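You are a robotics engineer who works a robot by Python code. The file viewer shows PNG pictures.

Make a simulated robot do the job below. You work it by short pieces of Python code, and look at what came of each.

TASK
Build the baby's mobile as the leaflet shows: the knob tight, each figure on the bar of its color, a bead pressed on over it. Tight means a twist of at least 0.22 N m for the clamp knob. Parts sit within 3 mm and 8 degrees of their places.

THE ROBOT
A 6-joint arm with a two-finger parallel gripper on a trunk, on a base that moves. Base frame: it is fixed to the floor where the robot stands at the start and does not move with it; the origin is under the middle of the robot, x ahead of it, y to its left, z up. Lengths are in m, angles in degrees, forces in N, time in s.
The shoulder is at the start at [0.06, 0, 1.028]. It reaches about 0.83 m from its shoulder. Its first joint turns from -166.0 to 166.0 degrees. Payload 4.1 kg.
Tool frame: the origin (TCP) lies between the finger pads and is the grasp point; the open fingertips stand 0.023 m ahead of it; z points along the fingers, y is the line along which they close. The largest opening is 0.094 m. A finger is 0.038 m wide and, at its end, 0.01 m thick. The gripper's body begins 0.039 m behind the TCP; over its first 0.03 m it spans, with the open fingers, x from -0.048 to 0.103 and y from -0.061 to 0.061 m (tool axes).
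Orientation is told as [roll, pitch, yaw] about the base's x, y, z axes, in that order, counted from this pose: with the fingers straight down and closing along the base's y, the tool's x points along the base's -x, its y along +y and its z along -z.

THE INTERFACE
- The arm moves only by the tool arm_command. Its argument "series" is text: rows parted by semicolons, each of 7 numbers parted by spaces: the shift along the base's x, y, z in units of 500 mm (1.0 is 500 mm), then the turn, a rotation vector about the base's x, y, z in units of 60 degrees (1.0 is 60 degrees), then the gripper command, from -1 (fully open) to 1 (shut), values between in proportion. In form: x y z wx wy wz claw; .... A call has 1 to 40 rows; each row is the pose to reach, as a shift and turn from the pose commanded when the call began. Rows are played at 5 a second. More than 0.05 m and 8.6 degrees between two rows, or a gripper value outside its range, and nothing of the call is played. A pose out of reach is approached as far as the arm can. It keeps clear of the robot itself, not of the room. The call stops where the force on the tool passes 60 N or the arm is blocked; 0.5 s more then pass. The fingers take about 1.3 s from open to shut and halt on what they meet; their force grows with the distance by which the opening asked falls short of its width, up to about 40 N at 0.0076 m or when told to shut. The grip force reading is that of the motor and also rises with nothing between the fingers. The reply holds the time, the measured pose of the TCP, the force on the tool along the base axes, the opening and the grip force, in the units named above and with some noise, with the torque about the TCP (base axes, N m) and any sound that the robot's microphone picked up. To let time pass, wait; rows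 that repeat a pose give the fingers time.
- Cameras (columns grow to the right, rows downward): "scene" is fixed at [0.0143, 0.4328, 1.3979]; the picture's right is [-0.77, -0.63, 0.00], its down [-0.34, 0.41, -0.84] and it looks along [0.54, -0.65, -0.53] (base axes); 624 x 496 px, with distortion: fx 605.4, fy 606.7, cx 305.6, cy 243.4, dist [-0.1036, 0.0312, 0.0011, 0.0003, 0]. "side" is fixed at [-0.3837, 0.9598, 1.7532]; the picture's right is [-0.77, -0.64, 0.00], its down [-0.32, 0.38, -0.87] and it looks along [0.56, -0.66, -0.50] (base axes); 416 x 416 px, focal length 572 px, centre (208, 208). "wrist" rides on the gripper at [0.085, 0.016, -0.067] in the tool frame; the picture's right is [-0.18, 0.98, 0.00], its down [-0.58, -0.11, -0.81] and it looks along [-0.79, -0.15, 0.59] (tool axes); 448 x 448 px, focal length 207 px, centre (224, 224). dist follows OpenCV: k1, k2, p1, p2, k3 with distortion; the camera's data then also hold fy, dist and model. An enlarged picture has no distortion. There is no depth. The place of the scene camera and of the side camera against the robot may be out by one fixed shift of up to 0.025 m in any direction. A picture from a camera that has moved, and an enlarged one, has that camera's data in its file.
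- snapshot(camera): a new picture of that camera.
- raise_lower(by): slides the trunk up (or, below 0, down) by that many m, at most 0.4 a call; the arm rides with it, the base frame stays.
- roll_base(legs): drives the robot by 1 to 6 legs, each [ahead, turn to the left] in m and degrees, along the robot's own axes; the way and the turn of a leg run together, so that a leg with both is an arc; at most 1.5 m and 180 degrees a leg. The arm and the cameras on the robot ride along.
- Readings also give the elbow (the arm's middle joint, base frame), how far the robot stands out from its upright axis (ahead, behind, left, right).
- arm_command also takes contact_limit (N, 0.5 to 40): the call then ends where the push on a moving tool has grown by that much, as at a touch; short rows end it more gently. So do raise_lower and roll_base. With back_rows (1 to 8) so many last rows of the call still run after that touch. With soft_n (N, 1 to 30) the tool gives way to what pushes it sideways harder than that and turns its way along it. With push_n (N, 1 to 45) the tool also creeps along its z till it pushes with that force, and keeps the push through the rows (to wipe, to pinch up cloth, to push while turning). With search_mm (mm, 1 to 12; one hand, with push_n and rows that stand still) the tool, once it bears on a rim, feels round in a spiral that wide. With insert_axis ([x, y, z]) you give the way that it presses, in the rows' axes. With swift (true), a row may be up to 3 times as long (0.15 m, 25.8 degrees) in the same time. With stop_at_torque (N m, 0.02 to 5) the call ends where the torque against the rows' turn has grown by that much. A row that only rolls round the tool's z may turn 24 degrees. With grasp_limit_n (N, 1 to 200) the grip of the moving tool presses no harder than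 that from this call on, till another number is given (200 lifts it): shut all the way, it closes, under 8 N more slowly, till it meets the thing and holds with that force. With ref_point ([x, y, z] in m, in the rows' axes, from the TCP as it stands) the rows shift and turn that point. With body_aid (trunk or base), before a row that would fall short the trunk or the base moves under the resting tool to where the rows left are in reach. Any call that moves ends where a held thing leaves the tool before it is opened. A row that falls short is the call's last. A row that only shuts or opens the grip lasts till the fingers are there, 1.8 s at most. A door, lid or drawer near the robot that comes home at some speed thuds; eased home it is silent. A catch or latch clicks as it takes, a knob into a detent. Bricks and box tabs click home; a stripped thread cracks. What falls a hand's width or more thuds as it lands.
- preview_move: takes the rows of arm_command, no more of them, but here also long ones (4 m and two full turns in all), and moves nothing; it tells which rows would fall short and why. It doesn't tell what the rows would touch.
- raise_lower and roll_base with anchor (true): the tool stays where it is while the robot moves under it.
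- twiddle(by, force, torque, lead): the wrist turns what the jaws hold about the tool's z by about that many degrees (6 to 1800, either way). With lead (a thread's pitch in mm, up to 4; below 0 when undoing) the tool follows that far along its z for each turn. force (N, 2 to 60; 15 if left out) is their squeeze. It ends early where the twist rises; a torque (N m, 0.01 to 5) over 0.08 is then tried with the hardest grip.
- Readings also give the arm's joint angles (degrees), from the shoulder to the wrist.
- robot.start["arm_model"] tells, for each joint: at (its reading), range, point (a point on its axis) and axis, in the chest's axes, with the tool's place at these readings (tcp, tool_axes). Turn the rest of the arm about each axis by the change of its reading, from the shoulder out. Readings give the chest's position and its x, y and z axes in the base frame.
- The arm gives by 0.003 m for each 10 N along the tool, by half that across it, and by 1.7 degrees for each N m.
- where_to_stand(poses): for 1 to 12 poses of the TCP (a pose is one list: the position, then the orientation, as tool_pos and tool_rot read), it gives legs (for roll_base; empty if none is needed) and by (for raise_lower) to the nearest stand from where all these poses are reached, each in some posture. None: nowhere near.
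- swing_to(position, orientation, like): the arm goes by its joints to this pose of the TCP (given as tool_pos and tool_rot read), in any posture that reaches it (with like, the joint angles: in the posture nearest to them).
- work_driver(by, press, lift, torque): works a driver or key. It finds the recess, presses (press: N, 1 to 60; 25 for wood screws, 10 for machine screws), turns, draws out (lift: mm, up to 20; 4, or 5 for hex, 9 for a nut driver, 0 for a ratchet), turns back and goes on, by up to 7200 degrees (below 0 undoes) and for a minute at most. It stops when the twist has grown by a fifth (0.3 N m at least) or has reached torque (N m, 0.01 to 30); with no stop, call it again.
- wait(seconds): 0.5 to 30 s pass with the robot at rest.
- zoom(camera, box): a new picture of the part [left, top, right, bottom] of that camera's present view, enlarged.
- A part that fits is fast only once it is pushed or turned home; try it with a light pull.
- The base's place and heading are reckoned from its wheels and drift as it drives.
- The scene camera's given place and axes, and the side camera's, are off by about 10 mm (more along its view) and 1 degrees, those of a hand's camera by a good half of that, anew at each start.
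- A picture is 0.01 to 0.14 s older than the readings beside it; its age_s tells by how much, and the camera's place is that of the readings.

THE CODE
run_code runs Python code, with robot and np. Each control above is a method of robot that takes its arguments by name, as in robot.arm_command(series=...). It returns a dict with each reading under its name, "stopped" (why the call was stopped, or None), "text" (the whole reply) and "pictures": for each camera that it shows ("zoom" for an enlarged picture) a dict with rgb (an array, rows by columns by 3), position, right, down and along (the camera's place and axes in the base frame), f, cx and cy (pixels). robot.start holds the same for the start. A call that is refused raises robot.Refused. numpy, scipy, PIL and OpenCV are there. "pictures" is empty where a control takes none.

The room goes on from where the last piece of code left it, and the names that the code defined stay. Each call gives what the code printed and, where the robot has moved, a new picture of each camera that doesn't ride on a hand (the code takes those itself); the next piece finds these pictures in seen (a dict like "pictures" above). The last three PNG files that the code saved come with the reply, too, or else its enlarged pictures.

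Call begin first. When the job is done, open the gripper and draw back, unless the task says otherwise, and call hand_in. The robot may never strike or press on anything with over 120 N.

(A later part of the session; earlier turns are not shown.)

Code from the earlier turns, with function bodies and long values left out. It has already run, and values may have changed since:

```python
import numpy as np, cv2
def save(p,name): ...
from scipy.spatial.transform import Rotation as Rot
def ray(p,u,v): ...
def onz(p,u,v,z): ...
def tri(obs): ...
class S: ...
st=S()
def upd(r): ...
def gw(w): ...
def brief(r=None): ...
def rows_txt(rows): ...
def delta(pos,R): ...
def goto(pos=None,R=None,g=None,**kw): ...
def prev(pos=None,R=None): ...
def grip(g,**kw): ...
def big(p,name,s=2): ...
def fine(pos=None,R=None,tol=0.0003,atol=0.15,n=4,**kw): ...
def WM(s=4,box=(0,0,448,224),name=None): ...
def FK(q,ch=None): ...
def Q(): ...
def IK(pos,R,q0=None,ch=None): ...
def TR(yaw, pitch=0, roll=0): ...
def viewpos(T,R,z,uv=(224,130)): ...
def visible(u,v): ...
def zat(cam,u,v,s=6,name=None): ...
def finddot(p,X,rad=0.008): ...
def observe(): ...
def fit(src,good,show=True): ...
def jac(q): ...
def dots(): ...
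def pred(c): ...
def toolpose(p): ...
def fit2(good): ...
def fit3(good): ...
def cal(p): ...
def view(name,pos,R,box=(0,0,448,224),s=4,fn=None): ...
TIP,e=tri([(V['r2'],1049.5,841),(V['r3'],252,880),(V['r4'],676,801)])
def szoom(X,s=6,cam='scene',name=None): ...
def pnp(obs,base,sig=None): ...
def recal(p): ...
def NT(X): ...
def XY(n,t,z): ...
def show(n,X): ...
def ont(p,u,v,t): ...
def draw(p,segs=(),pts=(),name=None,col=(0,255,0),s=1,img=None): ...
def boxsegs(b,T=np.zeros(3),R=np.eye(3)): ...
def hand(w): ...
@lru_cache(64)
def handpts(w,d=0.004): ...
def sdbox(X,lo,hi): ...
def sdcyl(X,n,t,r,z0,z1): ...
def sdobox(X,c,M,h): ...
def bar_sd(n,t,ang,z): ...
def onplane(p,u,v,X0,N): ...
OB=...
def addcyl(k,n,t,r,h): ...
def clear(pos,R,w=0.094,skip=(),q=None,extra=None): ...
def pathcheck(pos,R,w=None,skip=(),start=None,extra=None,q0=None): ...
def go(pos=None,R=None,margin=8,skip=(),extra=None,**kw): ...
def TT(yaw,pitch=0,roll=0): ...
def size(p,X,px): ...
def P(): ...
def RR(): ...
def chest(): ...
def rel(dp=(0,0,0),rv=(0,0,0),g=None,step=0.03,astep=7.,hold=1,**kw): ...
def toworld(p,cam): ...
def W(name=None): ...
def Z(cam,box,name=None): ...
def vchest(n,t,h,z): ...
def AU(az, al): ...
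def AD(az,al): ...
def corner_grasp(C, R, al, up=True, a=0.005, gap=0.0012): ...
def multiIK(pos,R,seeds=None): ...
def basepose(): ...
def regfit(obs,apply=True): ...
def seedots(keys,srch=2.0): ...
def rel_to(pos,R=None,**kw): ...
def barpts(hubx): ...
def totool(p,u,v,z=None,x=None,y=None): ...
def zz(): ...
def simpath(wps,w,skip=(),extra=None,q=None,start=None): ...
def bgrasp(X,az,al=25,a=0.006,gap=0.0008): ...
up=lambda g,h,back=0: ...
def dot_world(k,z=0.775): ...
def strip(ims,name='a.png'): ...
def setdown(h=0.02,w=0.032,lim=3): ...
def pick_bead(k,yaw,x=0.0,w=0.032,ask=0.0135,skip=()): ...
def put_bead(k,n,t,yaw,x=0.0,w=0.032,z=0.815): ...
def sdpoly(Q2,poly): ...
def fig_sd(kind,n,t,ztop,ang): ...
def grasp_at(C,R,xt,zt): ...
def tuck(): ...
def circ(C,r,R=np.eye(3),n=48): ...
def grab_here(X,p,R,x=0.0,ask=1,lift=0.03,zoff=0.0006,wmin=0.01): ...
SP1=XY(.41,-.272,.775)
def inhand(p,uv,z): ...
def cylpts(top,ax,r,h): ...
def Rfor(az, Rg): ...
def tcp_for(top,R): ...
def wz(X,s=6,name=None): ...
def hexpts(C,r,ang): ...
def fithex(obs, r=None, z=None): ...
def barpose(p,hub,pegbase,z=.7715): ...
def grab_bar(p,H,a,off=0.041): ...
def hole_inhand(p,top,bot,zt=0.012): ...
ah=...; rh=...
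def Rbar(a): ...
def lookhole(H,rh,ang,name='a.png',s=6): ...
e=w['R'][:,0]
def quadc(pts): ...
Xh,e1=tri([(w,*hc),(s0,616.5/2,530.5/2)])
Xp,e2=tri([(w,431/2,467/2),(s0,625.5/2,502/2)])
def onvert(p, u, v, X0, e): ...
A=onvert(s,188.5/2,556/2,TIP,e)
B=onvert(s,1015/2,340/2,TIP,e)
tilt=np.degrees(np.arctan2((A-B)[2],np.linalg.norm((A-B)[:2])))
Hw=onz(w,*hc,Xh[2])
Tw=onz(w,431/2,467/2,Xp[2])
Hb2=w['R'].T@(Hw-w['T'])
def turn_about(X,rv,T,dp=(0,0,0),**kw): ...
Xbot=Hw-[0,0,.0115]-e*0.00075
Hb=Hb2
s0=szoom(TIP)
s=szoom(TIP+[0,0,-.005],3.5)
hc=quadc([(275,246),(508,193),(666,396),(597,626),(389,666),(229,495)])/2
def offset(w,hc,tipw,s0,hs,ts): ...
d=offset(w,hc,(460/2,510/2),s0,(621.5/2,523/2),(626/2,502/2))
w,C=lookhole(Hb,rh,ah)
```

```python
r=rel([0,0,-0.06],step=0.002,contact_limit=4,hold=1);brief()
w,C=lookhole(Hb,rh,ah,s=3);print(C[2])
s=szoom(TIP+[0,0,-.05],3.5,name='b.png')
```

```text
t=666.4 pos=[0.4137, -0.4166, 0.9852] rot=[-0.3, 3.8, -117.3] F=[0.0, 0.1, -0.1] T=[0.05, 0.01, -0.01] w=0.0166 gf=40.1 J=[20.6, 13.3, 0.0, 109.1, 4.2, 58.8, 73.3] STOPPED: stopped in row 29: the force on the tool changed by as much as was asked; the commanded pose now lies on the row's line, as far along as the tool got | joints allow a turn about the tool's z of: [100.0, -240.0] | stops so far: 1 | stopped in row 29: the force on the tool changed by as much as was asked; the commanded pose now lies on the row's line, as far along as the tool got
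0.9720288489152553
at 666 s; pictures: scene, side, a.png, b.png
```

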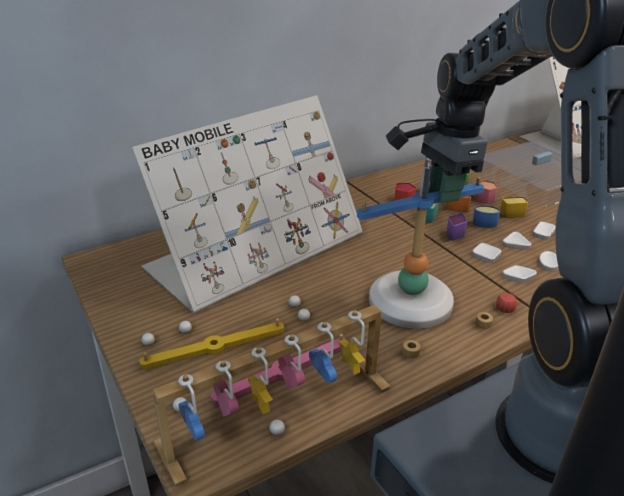

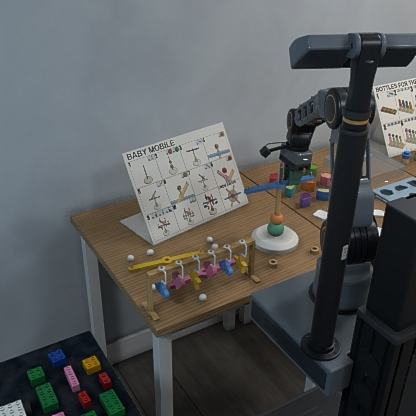

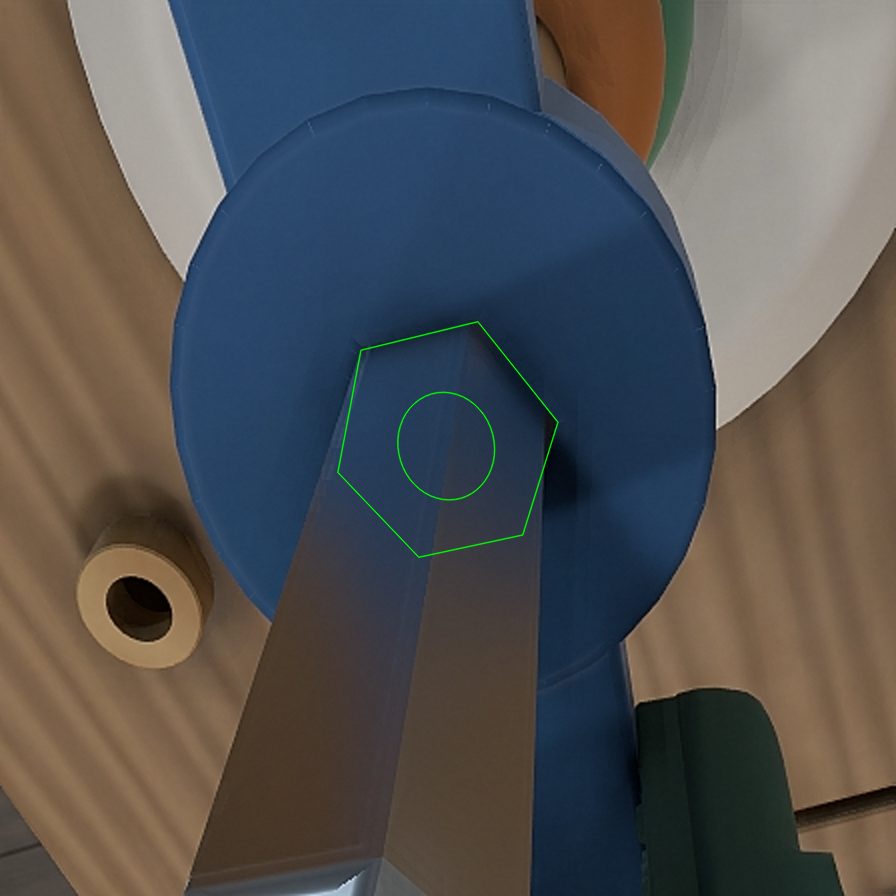

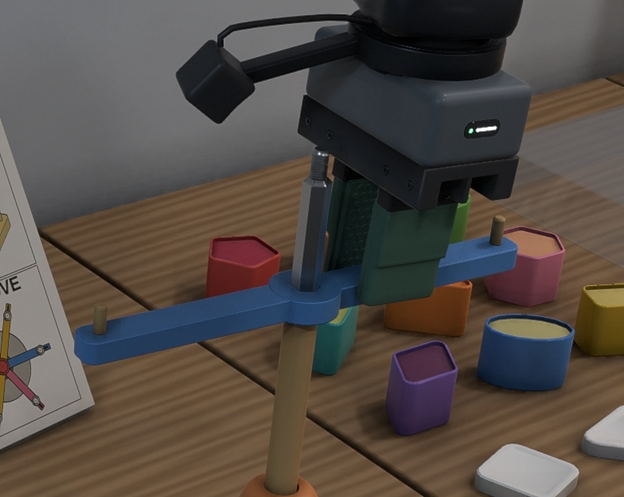

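```python
grip(gw(0.04));st.held=None
rel(RR()[:,0]*-0.008+[0,0,0.03],step=0.008);rel([0,0,0.07],step=0.015)
OB['blue']=bar_sd(.5236,-.2028,84,.9607)
go(XY(.42,-.27,1.09),TT(-45,0),g=gw(0.042))
go(XY(.405,-.268,.90),TT(-45,0))
go(XY(.41,-.272,.825)-TT(-45,0)[:,0]*.008,TT(-45,0),step=0.012,hold=3);brief()
p=wz(SP1,4);draw(p,[circ(SP1,.0072),circ(SP1,.0137)],name='a.png')
s=szoom(TIP+[0,0,-.06],3.5,name='b.png')
```

```text
t=676.2 pos=[0.3031, -0.4069, 0.824] rot=[-0.1, 0.0, -65.5] F=[-0.25, -0.14, -0.15] T=[0.01, 0.01, -0.02] w=0.0416 gf=0.1 J=[30.4, 22.3, 0.0, 133.1, -0.1, 24.7, 14.2] | joints allow a turn about the tool's z of: [160.0, -180.0] | stops so far: 1
at 676 s; pictures: scene, side, a.png, b.png
```

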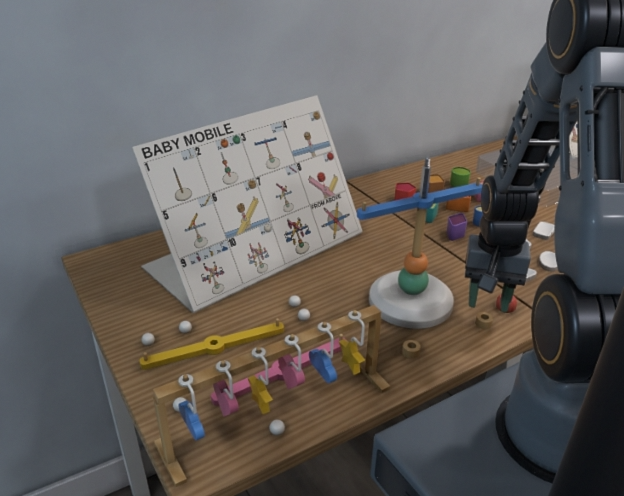

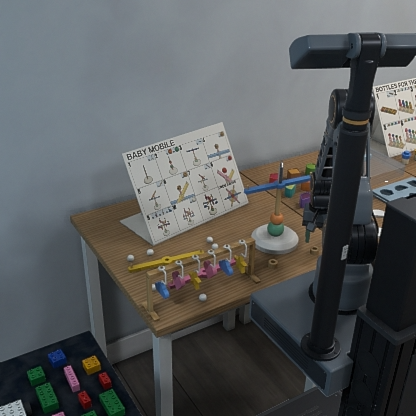

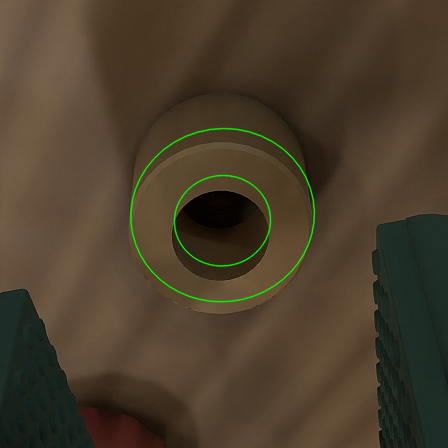

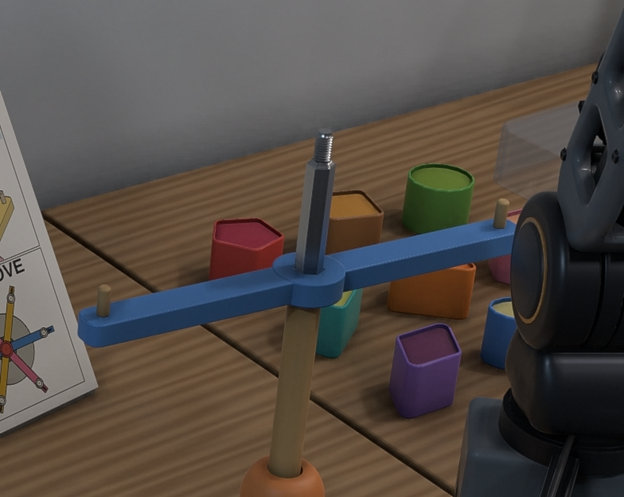

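```python
def grab_spacer(p,uv,yaw,zoff):
    X=onz(p,*uv,.7765);print(NT(X));R=TT(yaw,0);G=np.r_[X[:2],0]-R[:,0]*.008;dp=G-p['T']
    rel([dp[0],dp[1],0.794-p['T'][2]],step=0.006,hold=1)
    r=rel([0,0,-0.016],step=0.002,contact_limit=3);assert r['stopped'] and abs(P()[2]-.783)<.0025,P()
    rel([0,0,zoff],hold=2);r=grip(1);print('grip',r['width'],r['grip_force'])
    a=cal(Z('wrist',[170,130,282,242]));rel([0,0,0.04],step=0.008,hold=2);b=cal(Z('wrist',[170,130,282,242]));strip([a,b],'b.png');return a
pg=grab_spacer(p,(221,235),-45,0.008);del OB['sp1'];Rgrab=pg['R']
st.held=cylpts(np.array([.008,0,.0145]),np.array([0,0,-1.]),.014,.0165)
Rs=Rot.from_euler('z',181,degrees=True).as_matrix()@Rgrab
G=TIP+[0,0,.0165+.012]-Rs@[.008,0,.0145]
wps=[(XY(.40,-.26,1.0),TT(-45,0)),(XY(.44,-.24,1.11),TT(45,0)),(G-Rs[:,0]*.012+[0,0,.02],Rs),(G-Rs[:,0]*.012,Rs)]
simpath(wps,.027,extra=st.held)
for pos,R in wps: go(pos,R,step=0.015,astep=5,hold=2)
brief()
p=wz(TIP+[0,0,.012],4);draw(p,[circ(TIP,.003),circ(p['T']+p['R']@[.008,0,.0145],.0072)],name='a.png',s=2);
```

```text
[ 0.4104 -0.273   0.7765]
grip 0.0259 40.1
[ 0.4  -0.26  1.  ] [ 29.  -6. 129.   0.  57.  16.] 0.0 [(38.7, 'blue', 'neck'), (40.7, 'knob', 'tip-1'), (41.2, 'rod', 'tip1')]
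[ 0.44 -0.24  1.11] [ 22.  -7. 111.   0.  76. -68.] 0.0 [(67.1, 'rod', 'rail'), (78.6, 'blue', 'tip1'), (201.8, 'knob', 'held')]
[ 0.5091 -0.1889  1.1051] [  11.    2.  102.    0.   76. -148.] 0.0 [(31.1, 'rod', 'held'), (103.4, 'blue', 'held'), (220.0, 'fig0', 'upper')]
[ 0.5091 -0.1889  1.0851] [  11.    3.  105.    0.   73. -148.] 0.0 [(11.1, 'rod', 'held'), (83.4, 'blue', 'held'), (220.0, 'fig0', 'upper')]
t=695.9 pos=[0.4235, -0.3579, 1.0865] rot=[-0.1, 0.0, 115.6] F=[-0.26, -0.07, -0.05] T=[-0.02, 0.03, 0.0] w=0.0259 gf=39.6 J=[11.4, 2.3, 0.0, 104.7, 0.1, 73.0, -148.1] | joints allow a turn about the tool's z of: [320.0, -20.0] | stops so far: 1
at 696 s; pictures: scene, side, b.png, a.png
```

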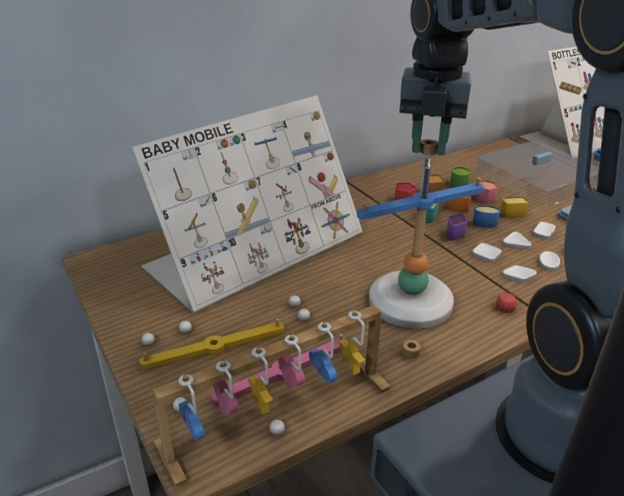

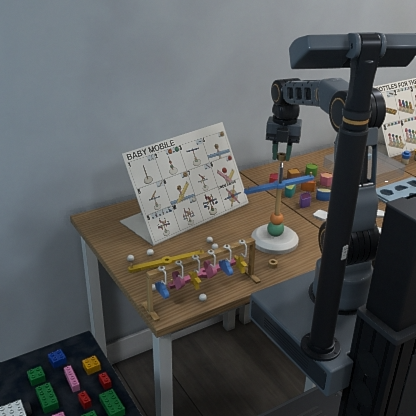

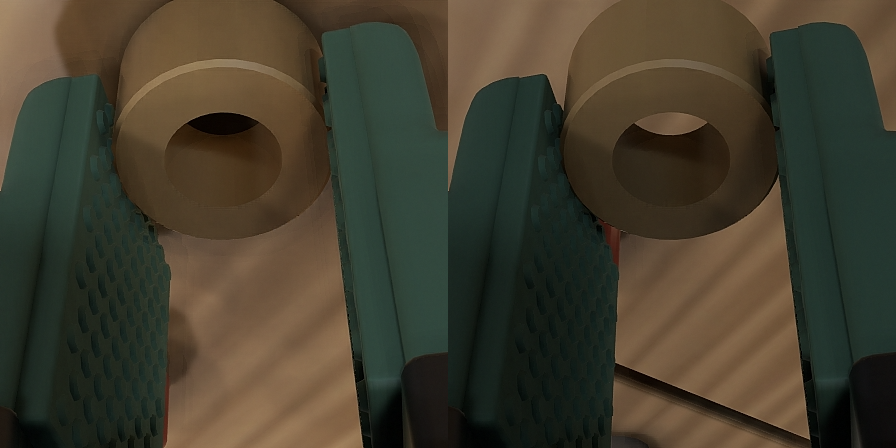

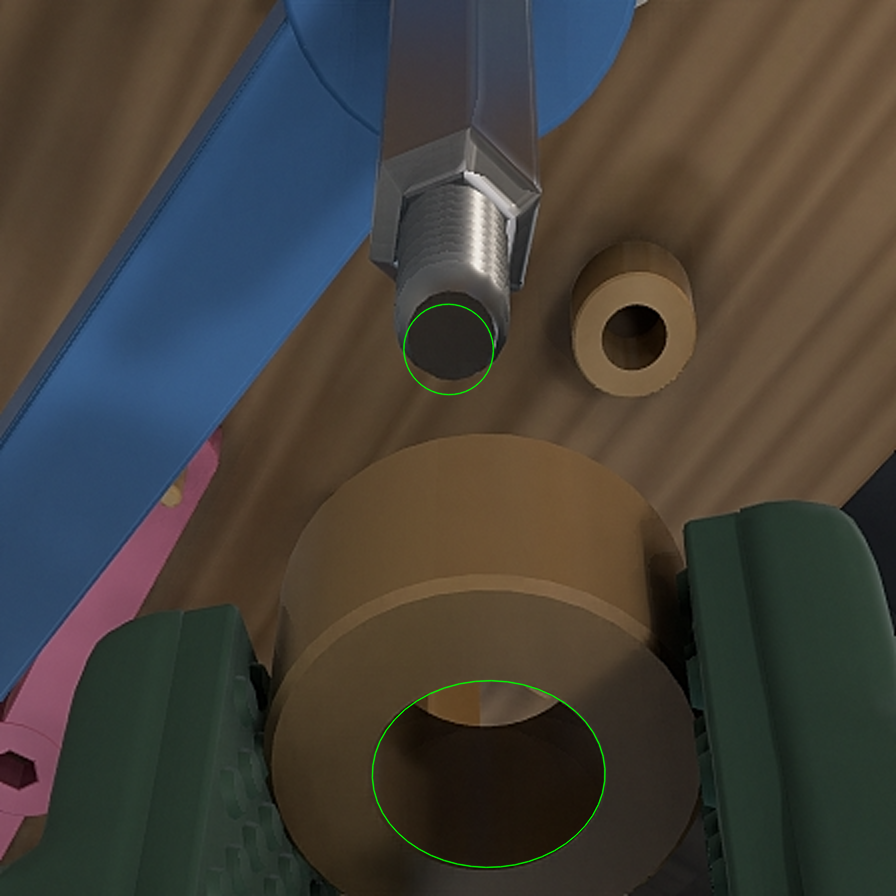

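```python
Hs=np.array([.008,0,.0145])
Xt=onz(p,451/2,335/2,TIP[2]-.0005);print(NT(Xt-TIP)*1000)
dp=Xt+[0,0,.0165+.004]-(p['T']+p['R']@Hs);rel(dp,step=0.005,hold=2)
r=rel([0,0,-0.0165],step=0.002,contact_limit=2.5,hold=3);brief()
w,C=lookhole(Hs,.0072,None);print(C-Xt)
s0=szoom(TIP);draw(s0,[np.array([TIP+[0,0,.02],TIP-[0,0,.05]]),circ(np.r_[TIP[:2],C[2]],.0072)],name='b.png',s=2);
```

```text
[ 0.3119 -0.7282 -0.5   ]
t=699.8 pos=[0.4289, -0.3696, 1.0606] rot=[-0.1, 0.0, 115.6] F=[0.02, 0.08, -0.14] T=[-0.01, -0.01, 0.0] w=0.0259 gf=39.8 J=[12.5, 5.3, 0.0, 105.8, 0.1, 68.9, -149.1] | joints allow a turn about the tool's z of: [320.0, -20.0] | stops so far: 1
[-0.0002  0.0001  0.0044]
at 700 s; pictures: scene, side, a.png, b.png
```

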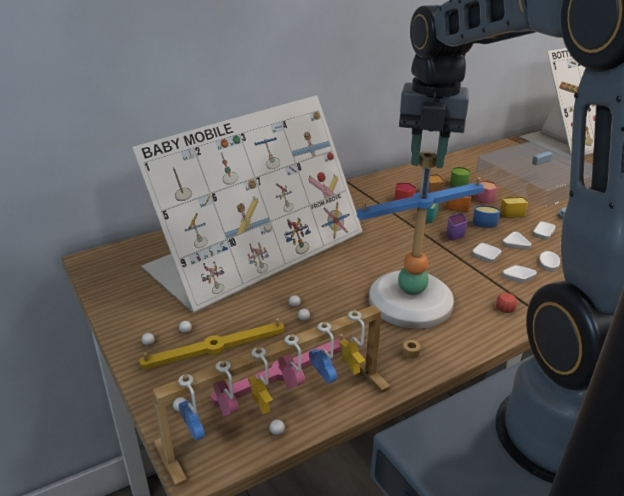

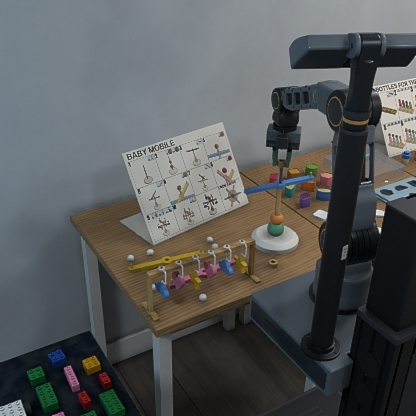

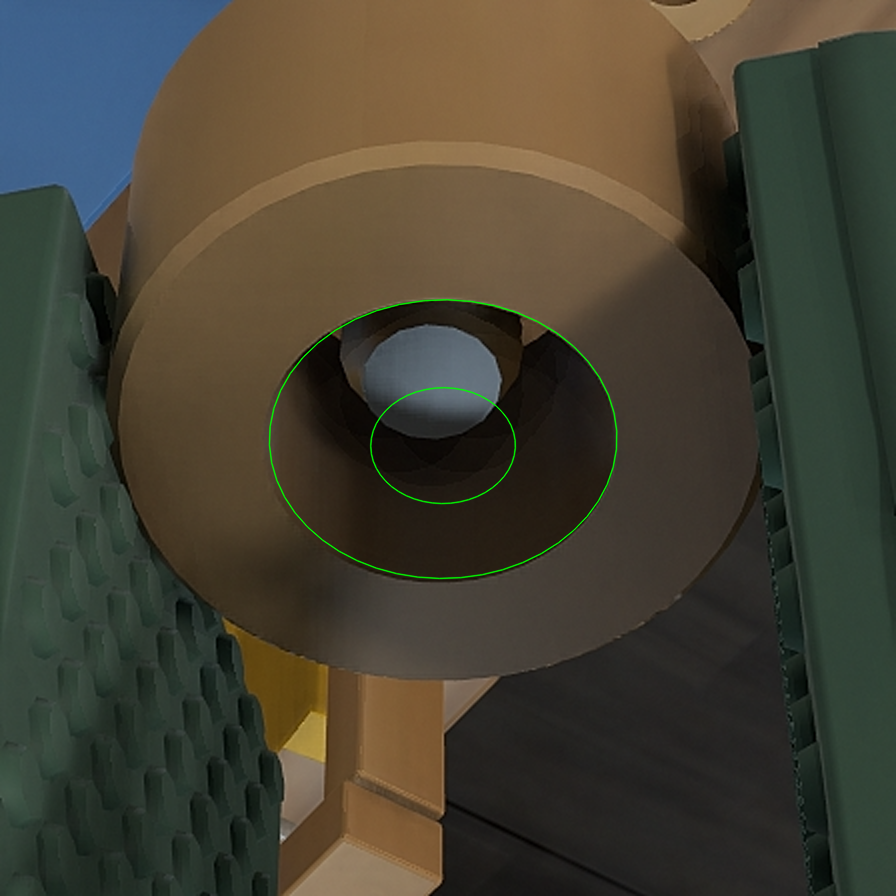

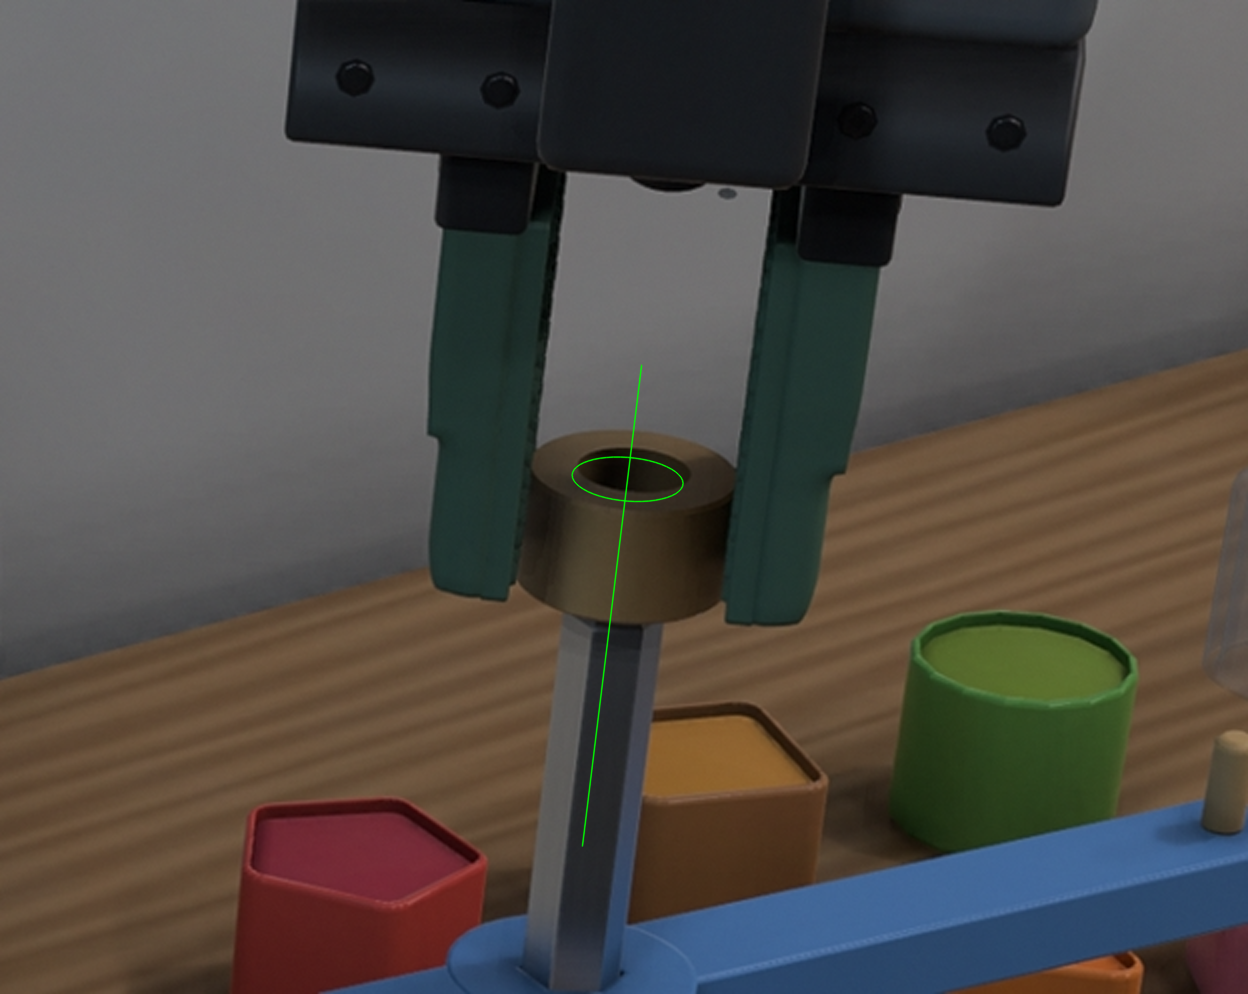

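```python
d=offset(w,(443/2,446/2),(432/2,382/2),s0,(634/2,470/2),(626/2,502/2))
rel([d[0],d[1],0],hold=3)
dz=C[2]-(0.972+.0165+0.003)
r=rel([0,0,-dz],step=0.002,contact_limit=3,hold=2);brief()
w=cal(W());print((w['T']+w['R']@Hs)[2])
s=szoom(TIP+[0,0,-.035],5,name='b.png')
```

```text
tip minus hole [ 0.1913  0.5229 -4.5287] [ 0.1836  0.5138 -4.5287]
t=704.8 pos=[0.4291, -0.3686, 1.0284] rot=[-0.1, -0.1, 115.6] F=[-0.3, 0.9, 0.3] T=[-0.01, 0.01, -0.01] w=0.0259 gf=40.0 J=[12.3, 7.1, 0.0, 109.1, 0.1, 63.8, -149.0] STOPPED: stopped in row 18: the force on the tool changed by as much as was asked; the commanded pose now lies on the row's line, as far along as the tool got | joints allow a turn about the tool's z of: [320.0, -20.0] | stops so far: 1 | stopped in row 18: the force on the tool changed by as much as was asked; the commanded pose now lies on the row's line, as far along as the tool got
1.0139310718099743
at 705 s; pictures: scene, side, b.png
```

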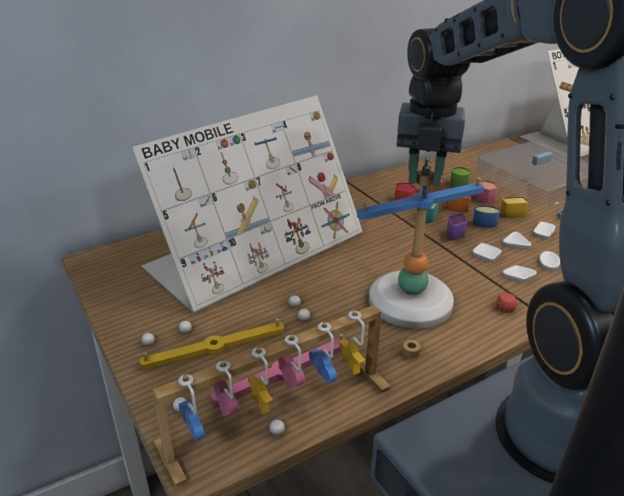

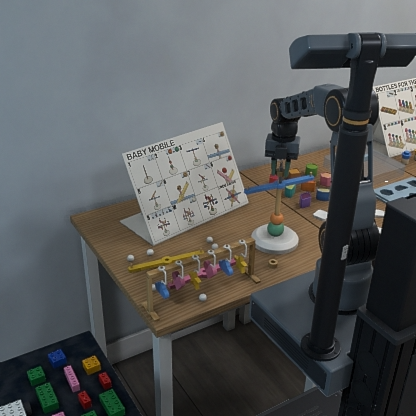

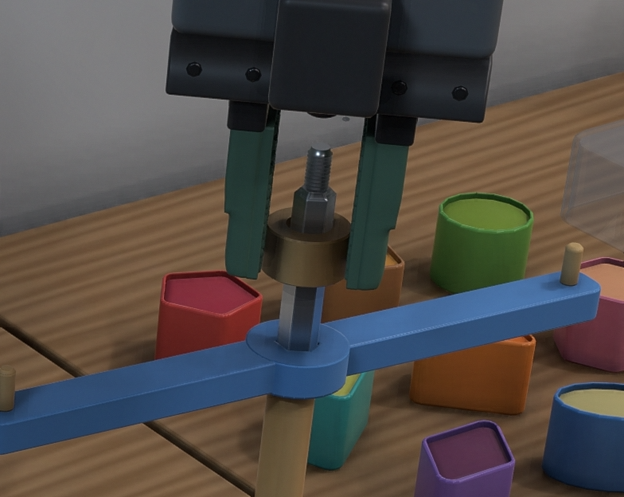

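```python
def meanF(s=1.5):
    r=upd(robot.wait(seconds=s));return st.Rd@np.array(r['mean force'])
def slide_down(zgoal,H,lim=3,tries=6):
    for i in range(tries):
        w=cal(W());dz=(w['T']+w['R']@H)[2]-zgoal
        if dz<0.0008: return True
        r=rel([0,0,-dz],step=0.002,contact_limit=lim,hold=1)
        if not r['stopped']: return True
        F=meanF();print('stopped at',P()[2],F)
        n=np.hypot(*F[:2])
        if n>0.2: rel([F[0]/n*0.0004,F[1]/n*0.0004,0],hold=1)
    return False
F=meanF();print(F);n=np.hypot(*F[:2])
if n>0.2: rel([F[0]/n*0.0004,F[1]/n*0.0004,0],hold=1)
print(slide_down(0.972+.0165+0.003,Hs));brief()
s=szoom(TIP+[0,0,-.035],5,name='b.png')
```

```text
[-0.5493 -0.035  -0.18  ]
True
t=709.5 pos=[0.4295, -0.3688, 1.0062] rot=[-0.1, 0.0, 115.6] F=[0.6, -0.2, -0.9] T=[0.0, 0.03, -0.01] w=0.0259 gf=40.1 J=[12.3, 8.6, 0.0, 111.4, 0.1, 60.0, -149.0] | joints allow a turn about the tool's z of: [320.0, -20.0] | stops so far: 1
at 710 s; pictures: scene, side, b.png
```

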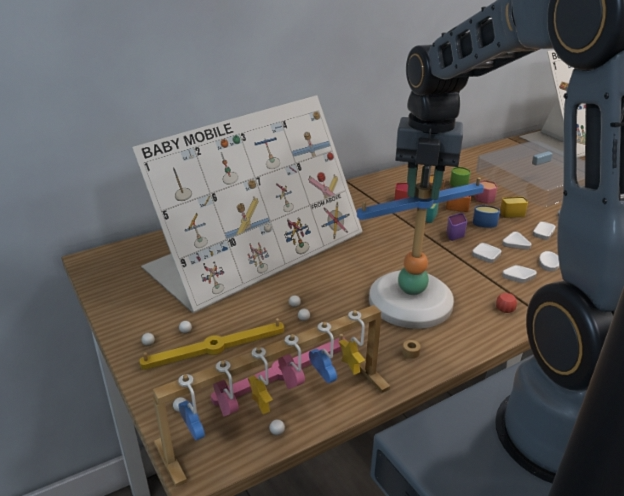

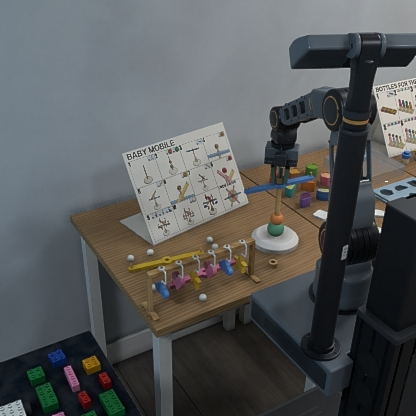

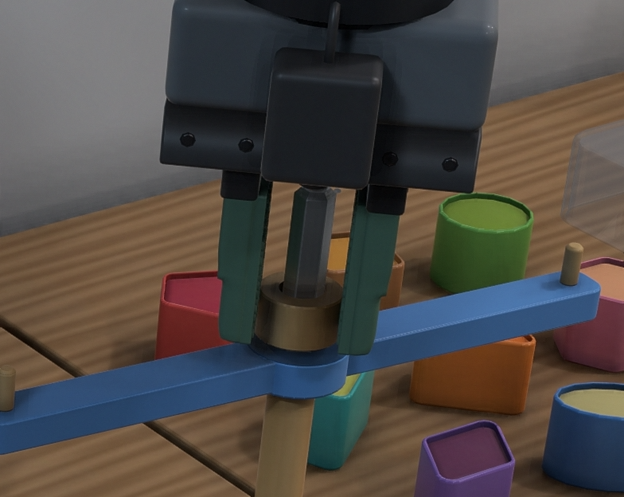

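```python
grip(gw(0.044));st.held=None
rel([0,0,0.085],step=0.012)
s=szoom(TIP+[0,0,-.035],5,name='b.png')
OB['sp1']=lambda X:sdcyl(X,.5236,-.2028,.014,.97,.989)
R=TT(82.2,0)
go(XY(.56,.05,1.09),TT(100,0),g=gw(0.048))
go(XY(.5923,.1594,.90),R)
go(XY(.5923,.1494,.82)-R[:,0]*.010,R,step=0.012,hold=3);brief()
p=cal(WM(3,(75,0,373,298)));save(p,'a.png')
```

```text
t=719.3 pos=[0.6286, -0.0614, 0.822] rot=[0.2, 0.0, 61.7] F=[-0.16, -0.37, -0.03] T=[0.01, -0.03, 0.06] w=0.0481 gf=0.1 J=[-30.9, 48.8, 0.0, 83.0, 0.1, 48.4, -51.9] | joints allow a turn about the tool's z of: [220.0, -120.0] | stops so far: 1
at 719 s; pictures: scene, side, b.png, a.png
```

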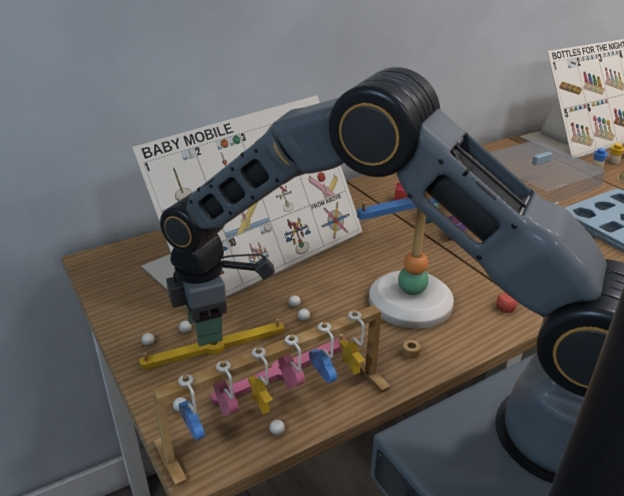

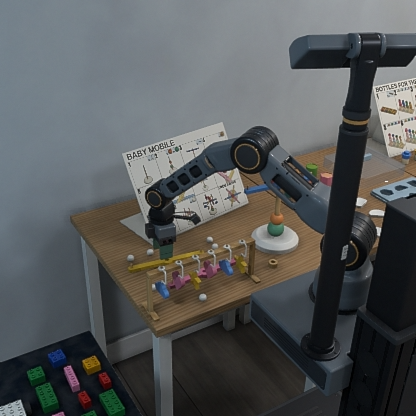

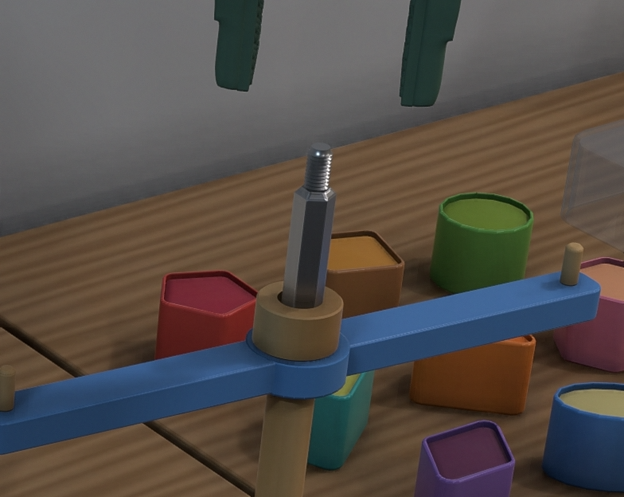

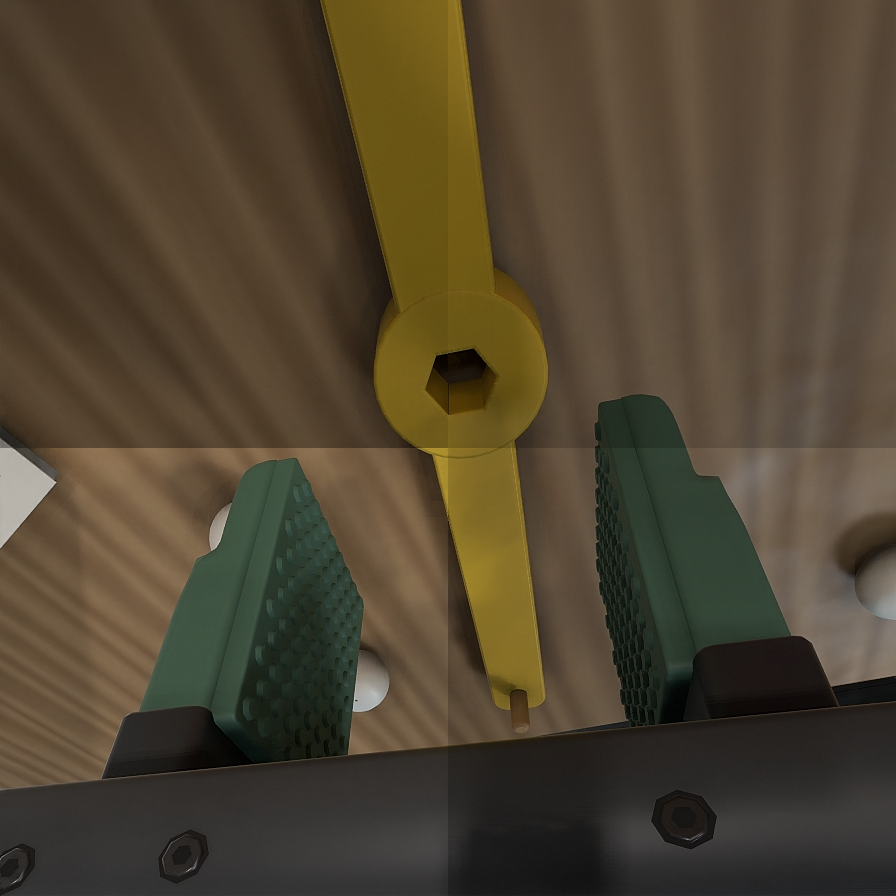

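```python
import inspect
names='P RR Q brief upd gw grip rel goto delta rel_to go simpath pathcheck clear addcyl bar_sd fig_sd TT AU Rfor IK multiIK FK W Z WM zat cal wz szoom proj onz tri totool inhand draw circ hexpts boxsegs strip save show finddot dot_world setdown pick_bead put_bead grab_here barpose grab_bar barpts cylpts hole_inhand Rbar lookhole quadc offset onvert turn_about fithex grab_spacer meanF slide_down'.split()
print(list(OB.keys())); print(Q(), NT(P()))
```

```text
['table', 'wall', 'leaflet', 'rod', 'rack', 'pink', 'yellow', 'toys', 'fig0', 'fig1', 'fig2', 'fig3', 'fig4', 'fig5', 'b1', 'b2', 'b3', 'b4', 'table2', 'b6', 'b5', 'knob', 'sp2', 'blue', 'sp1']
[-30.9  48.8  83.    0.1  48.4 -51.9] [0.5955 0.1606 0.822 ]
at 719 s; pictures: none, as the robot has not moved
```

```python
H,a,L=barpose(p,(461,381),(519,696));print(NT(H),a,L, NT(p['T']), st.r['width'])
R=TT(a-180,0);print(NT(R[:,0]), delta(None,R)[1])
G=np.r_[H[:2],0.7836]-R[:,0]*0.010
print(clear(G,R,0.048,skip=['table','yellow'],q=Q())[:4])
draw(p,[circ(H,.017),circ(H,.007)],name='a.png')
```

```text
[0.5916 0.1502 0.7715] -97.84970758251453 0.11110823575475547 [0.5953 0.1604 0.8216] 0.0481
[-0.1366 -0.9906  0.    ] [-0.0904 -0.1784 -0.2591]
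[(15.8, 'b6', 'fin-1'), (58.3, 'b5', 'fin-1'), (61.8, 'pink', 'fin1'), (62.2, 'leaflet', 'tip-1')]
at 719 s; pictures: a.png
```

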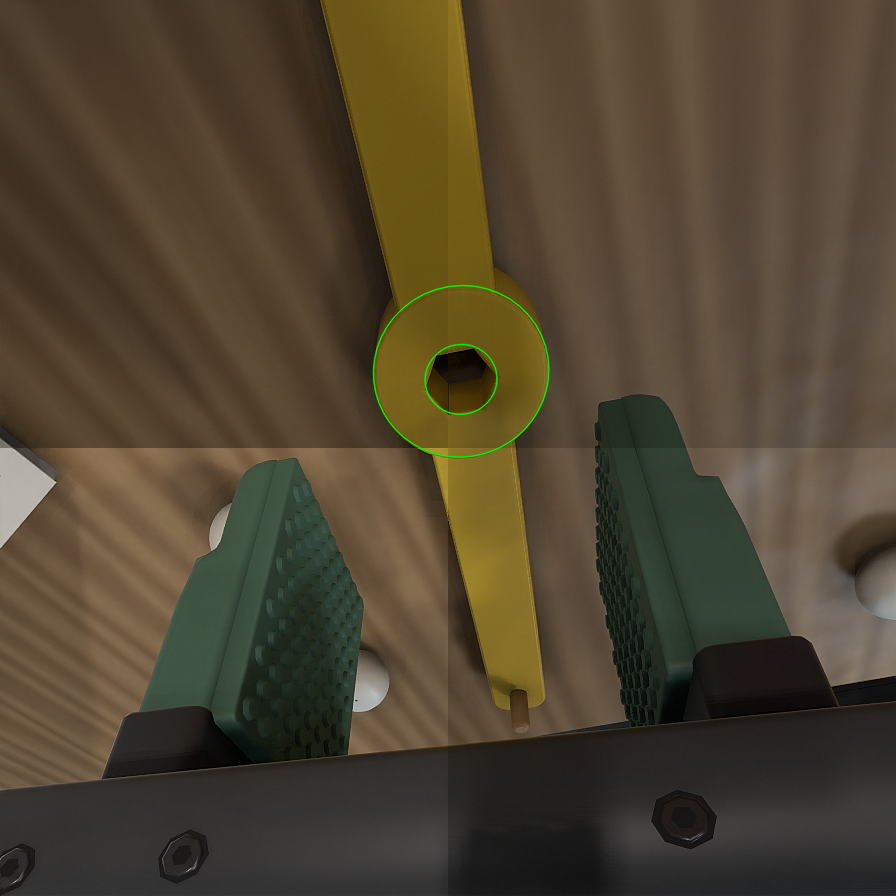

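```python
def grab_hub(p,H,a,off=0.010):
    R=TT(a-180,0);_,rv=delta(None,R);G=np.r_[H[:2],0]-R[:,0]*off;dp=G-p['T']
    rel([dp[0],dp[1],0.797-p['T'][2]],rv,step=0.006,astep=2,hold=1)
    r=rel([0,0,-0.019],step=0.002,contact_limit=3);assert r['stopped'] and abs(P()[2]-.783)<.0025,P()
    rel([0,0,0.0006],hold=1);r=grip(1);print('grip',r['width'],r['grip_force'])
    a=cal(Z('wrist',[170,130,282,242]));rel([0,0,0.006],step=0.003,hold=1)
    b=cal(Z('wrist',[170,130,282,242]));rel([0,0,0.035],step=0.008,hold=2)
    c=cal(Z('wrist',[170,130,282,242]));strip([a,b,c]);return a,c
pg,pg2=grab_hub(p,H,a);brief()
```

```text
grip 0.0335 40.3
t=727.1 pos=[0.6258, -0.0623, 0.8248] rot=[-0.2, 0.2, 61.2] F=[0.48, -0.4, -0.27] T=[-0.03, -0.02, 0.04] w=0.0335 gf=40.5 J=[-31.0, 48.1, 0.0, 83.7, -0.4, 48.2, -51.2] | joints allow a turn about the tool's z of: [220.0, -120.0] | stops so far: 1
at 727 s; pictures: scene, side, a.png
```

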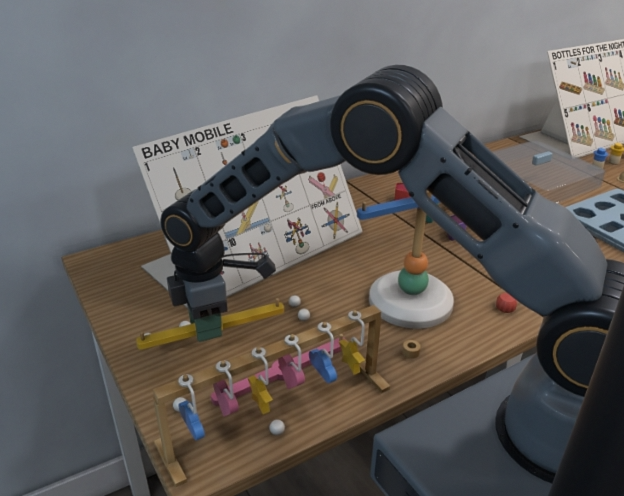

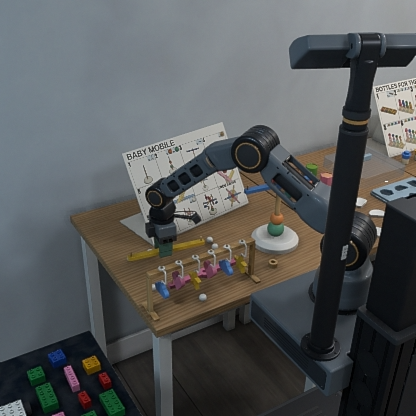

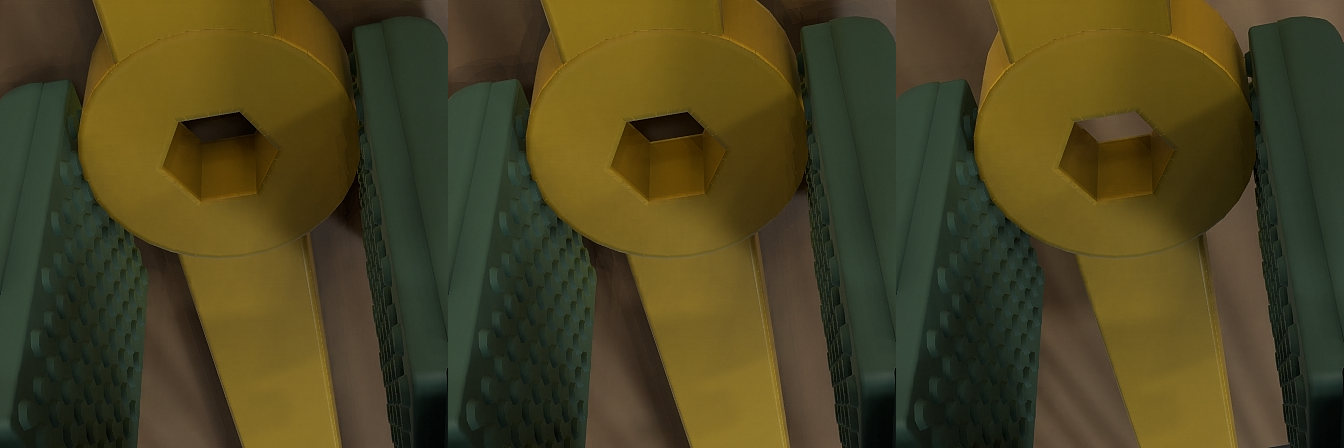

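```python
Hb,rh,ah=hole_inhand(pg2,[(181,121),(243,110),(278,148),(259,192),(201,200),(162,166)],[(202,144),(256,134)])
Rgrab=RR().copy()
del OB['yellow']; st.held=barpts(Hb[0])-[0,0,.002]
print(NT(TIP), getattr(st,'skip',None))
R1=Rbar(144-180)
print(NT(R1[:,0]))
wps=[(XY(0.593,0.160,0.98),RR()),(XY(0.58,0.05,1.075),Rbar(-80)),(XY(0.53,-0.18,1.075),R1),(np.r_[TIP[:2],1.05]-R1[:,0]*Hb[0],R1),(np.r_[TIP[:2],1.015]-R1[:,0]*Hb[0],R1)]
simpath(wps,0.034,skip=['rod'])
```

```text
centre [10.696   0.0554 12.    ] r [6.91 7.13 6.92 7.19 7.09 7.19] flat normal (tool) deg 0.59
0.022 [[0.8, 0.2], [1.1, 0.1]]
0.023 [[0.0, 0.0], [0.3, -0.0]]
0.024 [[-0.7, -0.2], [-0.4, -0.1]]
[ 0.5236 -0.2028  1.0421] None
[ 0.8151 -0.5794  0.0035]
[0.593 0.16  0.98 ] [-31.  35.  78.  -0.  67. -51.] 0.0 [(46.2, 'b6', 'tip-1'), (54.6, 'table', 'tip1'), (74.4, 'b5', 'tip-1')]
[0.58  0.05  1.075] [-20.  19.  85.  -0.  76. -81.] 0.0 [(135.2, 'fig3', 'tip1'), (135.8, 'blue', 'cam'), (136.0, 'fig2', 'tip1')]
[ 0.53  -0.18   1.075] [  10.    6.  102.    0.   71. -155.] 0.0 [(62.9, 'sp1', 'tip1'), (68.2, 'blue', 'tip1'), (179.4, 'fig0', 'tip1')]
[ 0.5148 -0.1966  1.05  ] [  12.    5.  108.    0.   67. -157.] 0.0 [(38.1, 'sp1', 'tip1'), (56.2, 'blue', 'tip1'), (208.2, 'rack', 'tip-1')]
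[ 0.5148 -0.1966  1.015 ] [  12.    7.  111.    0.   61. -157.] 0.0 [(4.2, 'sp1', 'tip1'), (21.2, 'blue', 'tip1'), (187.0, 'rack', 'tip-1')]
at 727 s; pictures: none, as the robot has not moved
```

```python
go(XY(0.593,0.160,0.98),RR(),step=0.02)
go(XY(0.58,0.05,1.085),Rbar(-80),step=0.02,astep=5)
# beside the tip: tip appears beyond the bar's side
G=np.r_[TIP[:2],1.078]-R1[:,0]*(Hb[0]+0.012)-R1[:,1]*0.030
print(NT(G))
go(G,R1,step=0.015,astep=5,hold=3)
brief()
w=cal(W());draw(w,pts=[TIP],s=2,name='a.png');wq=wz(TIP,6);draw(wq,pts=[TIP],s=2,name='b.png')
```

```text
[ 0.5224 -0.1652  1.078 ]
t=735.0 pos=[0.4459, -0.3406, 1.0771] rot=[0.0, 0.5, 123.7] F=[0.12, -0.07, -0.36] T=[0.02, 0.0, 0.01] w=0.0335 gf=40.6 J=[7.3, 4.0, 0.0, 104.2, -0.3, 71.3, -152.1] | joints allow a turn about the tool's z of: [320.0, -20.0] | stops so far: 1
at 735 s; pictures: scene, side, a.png, b.png
```

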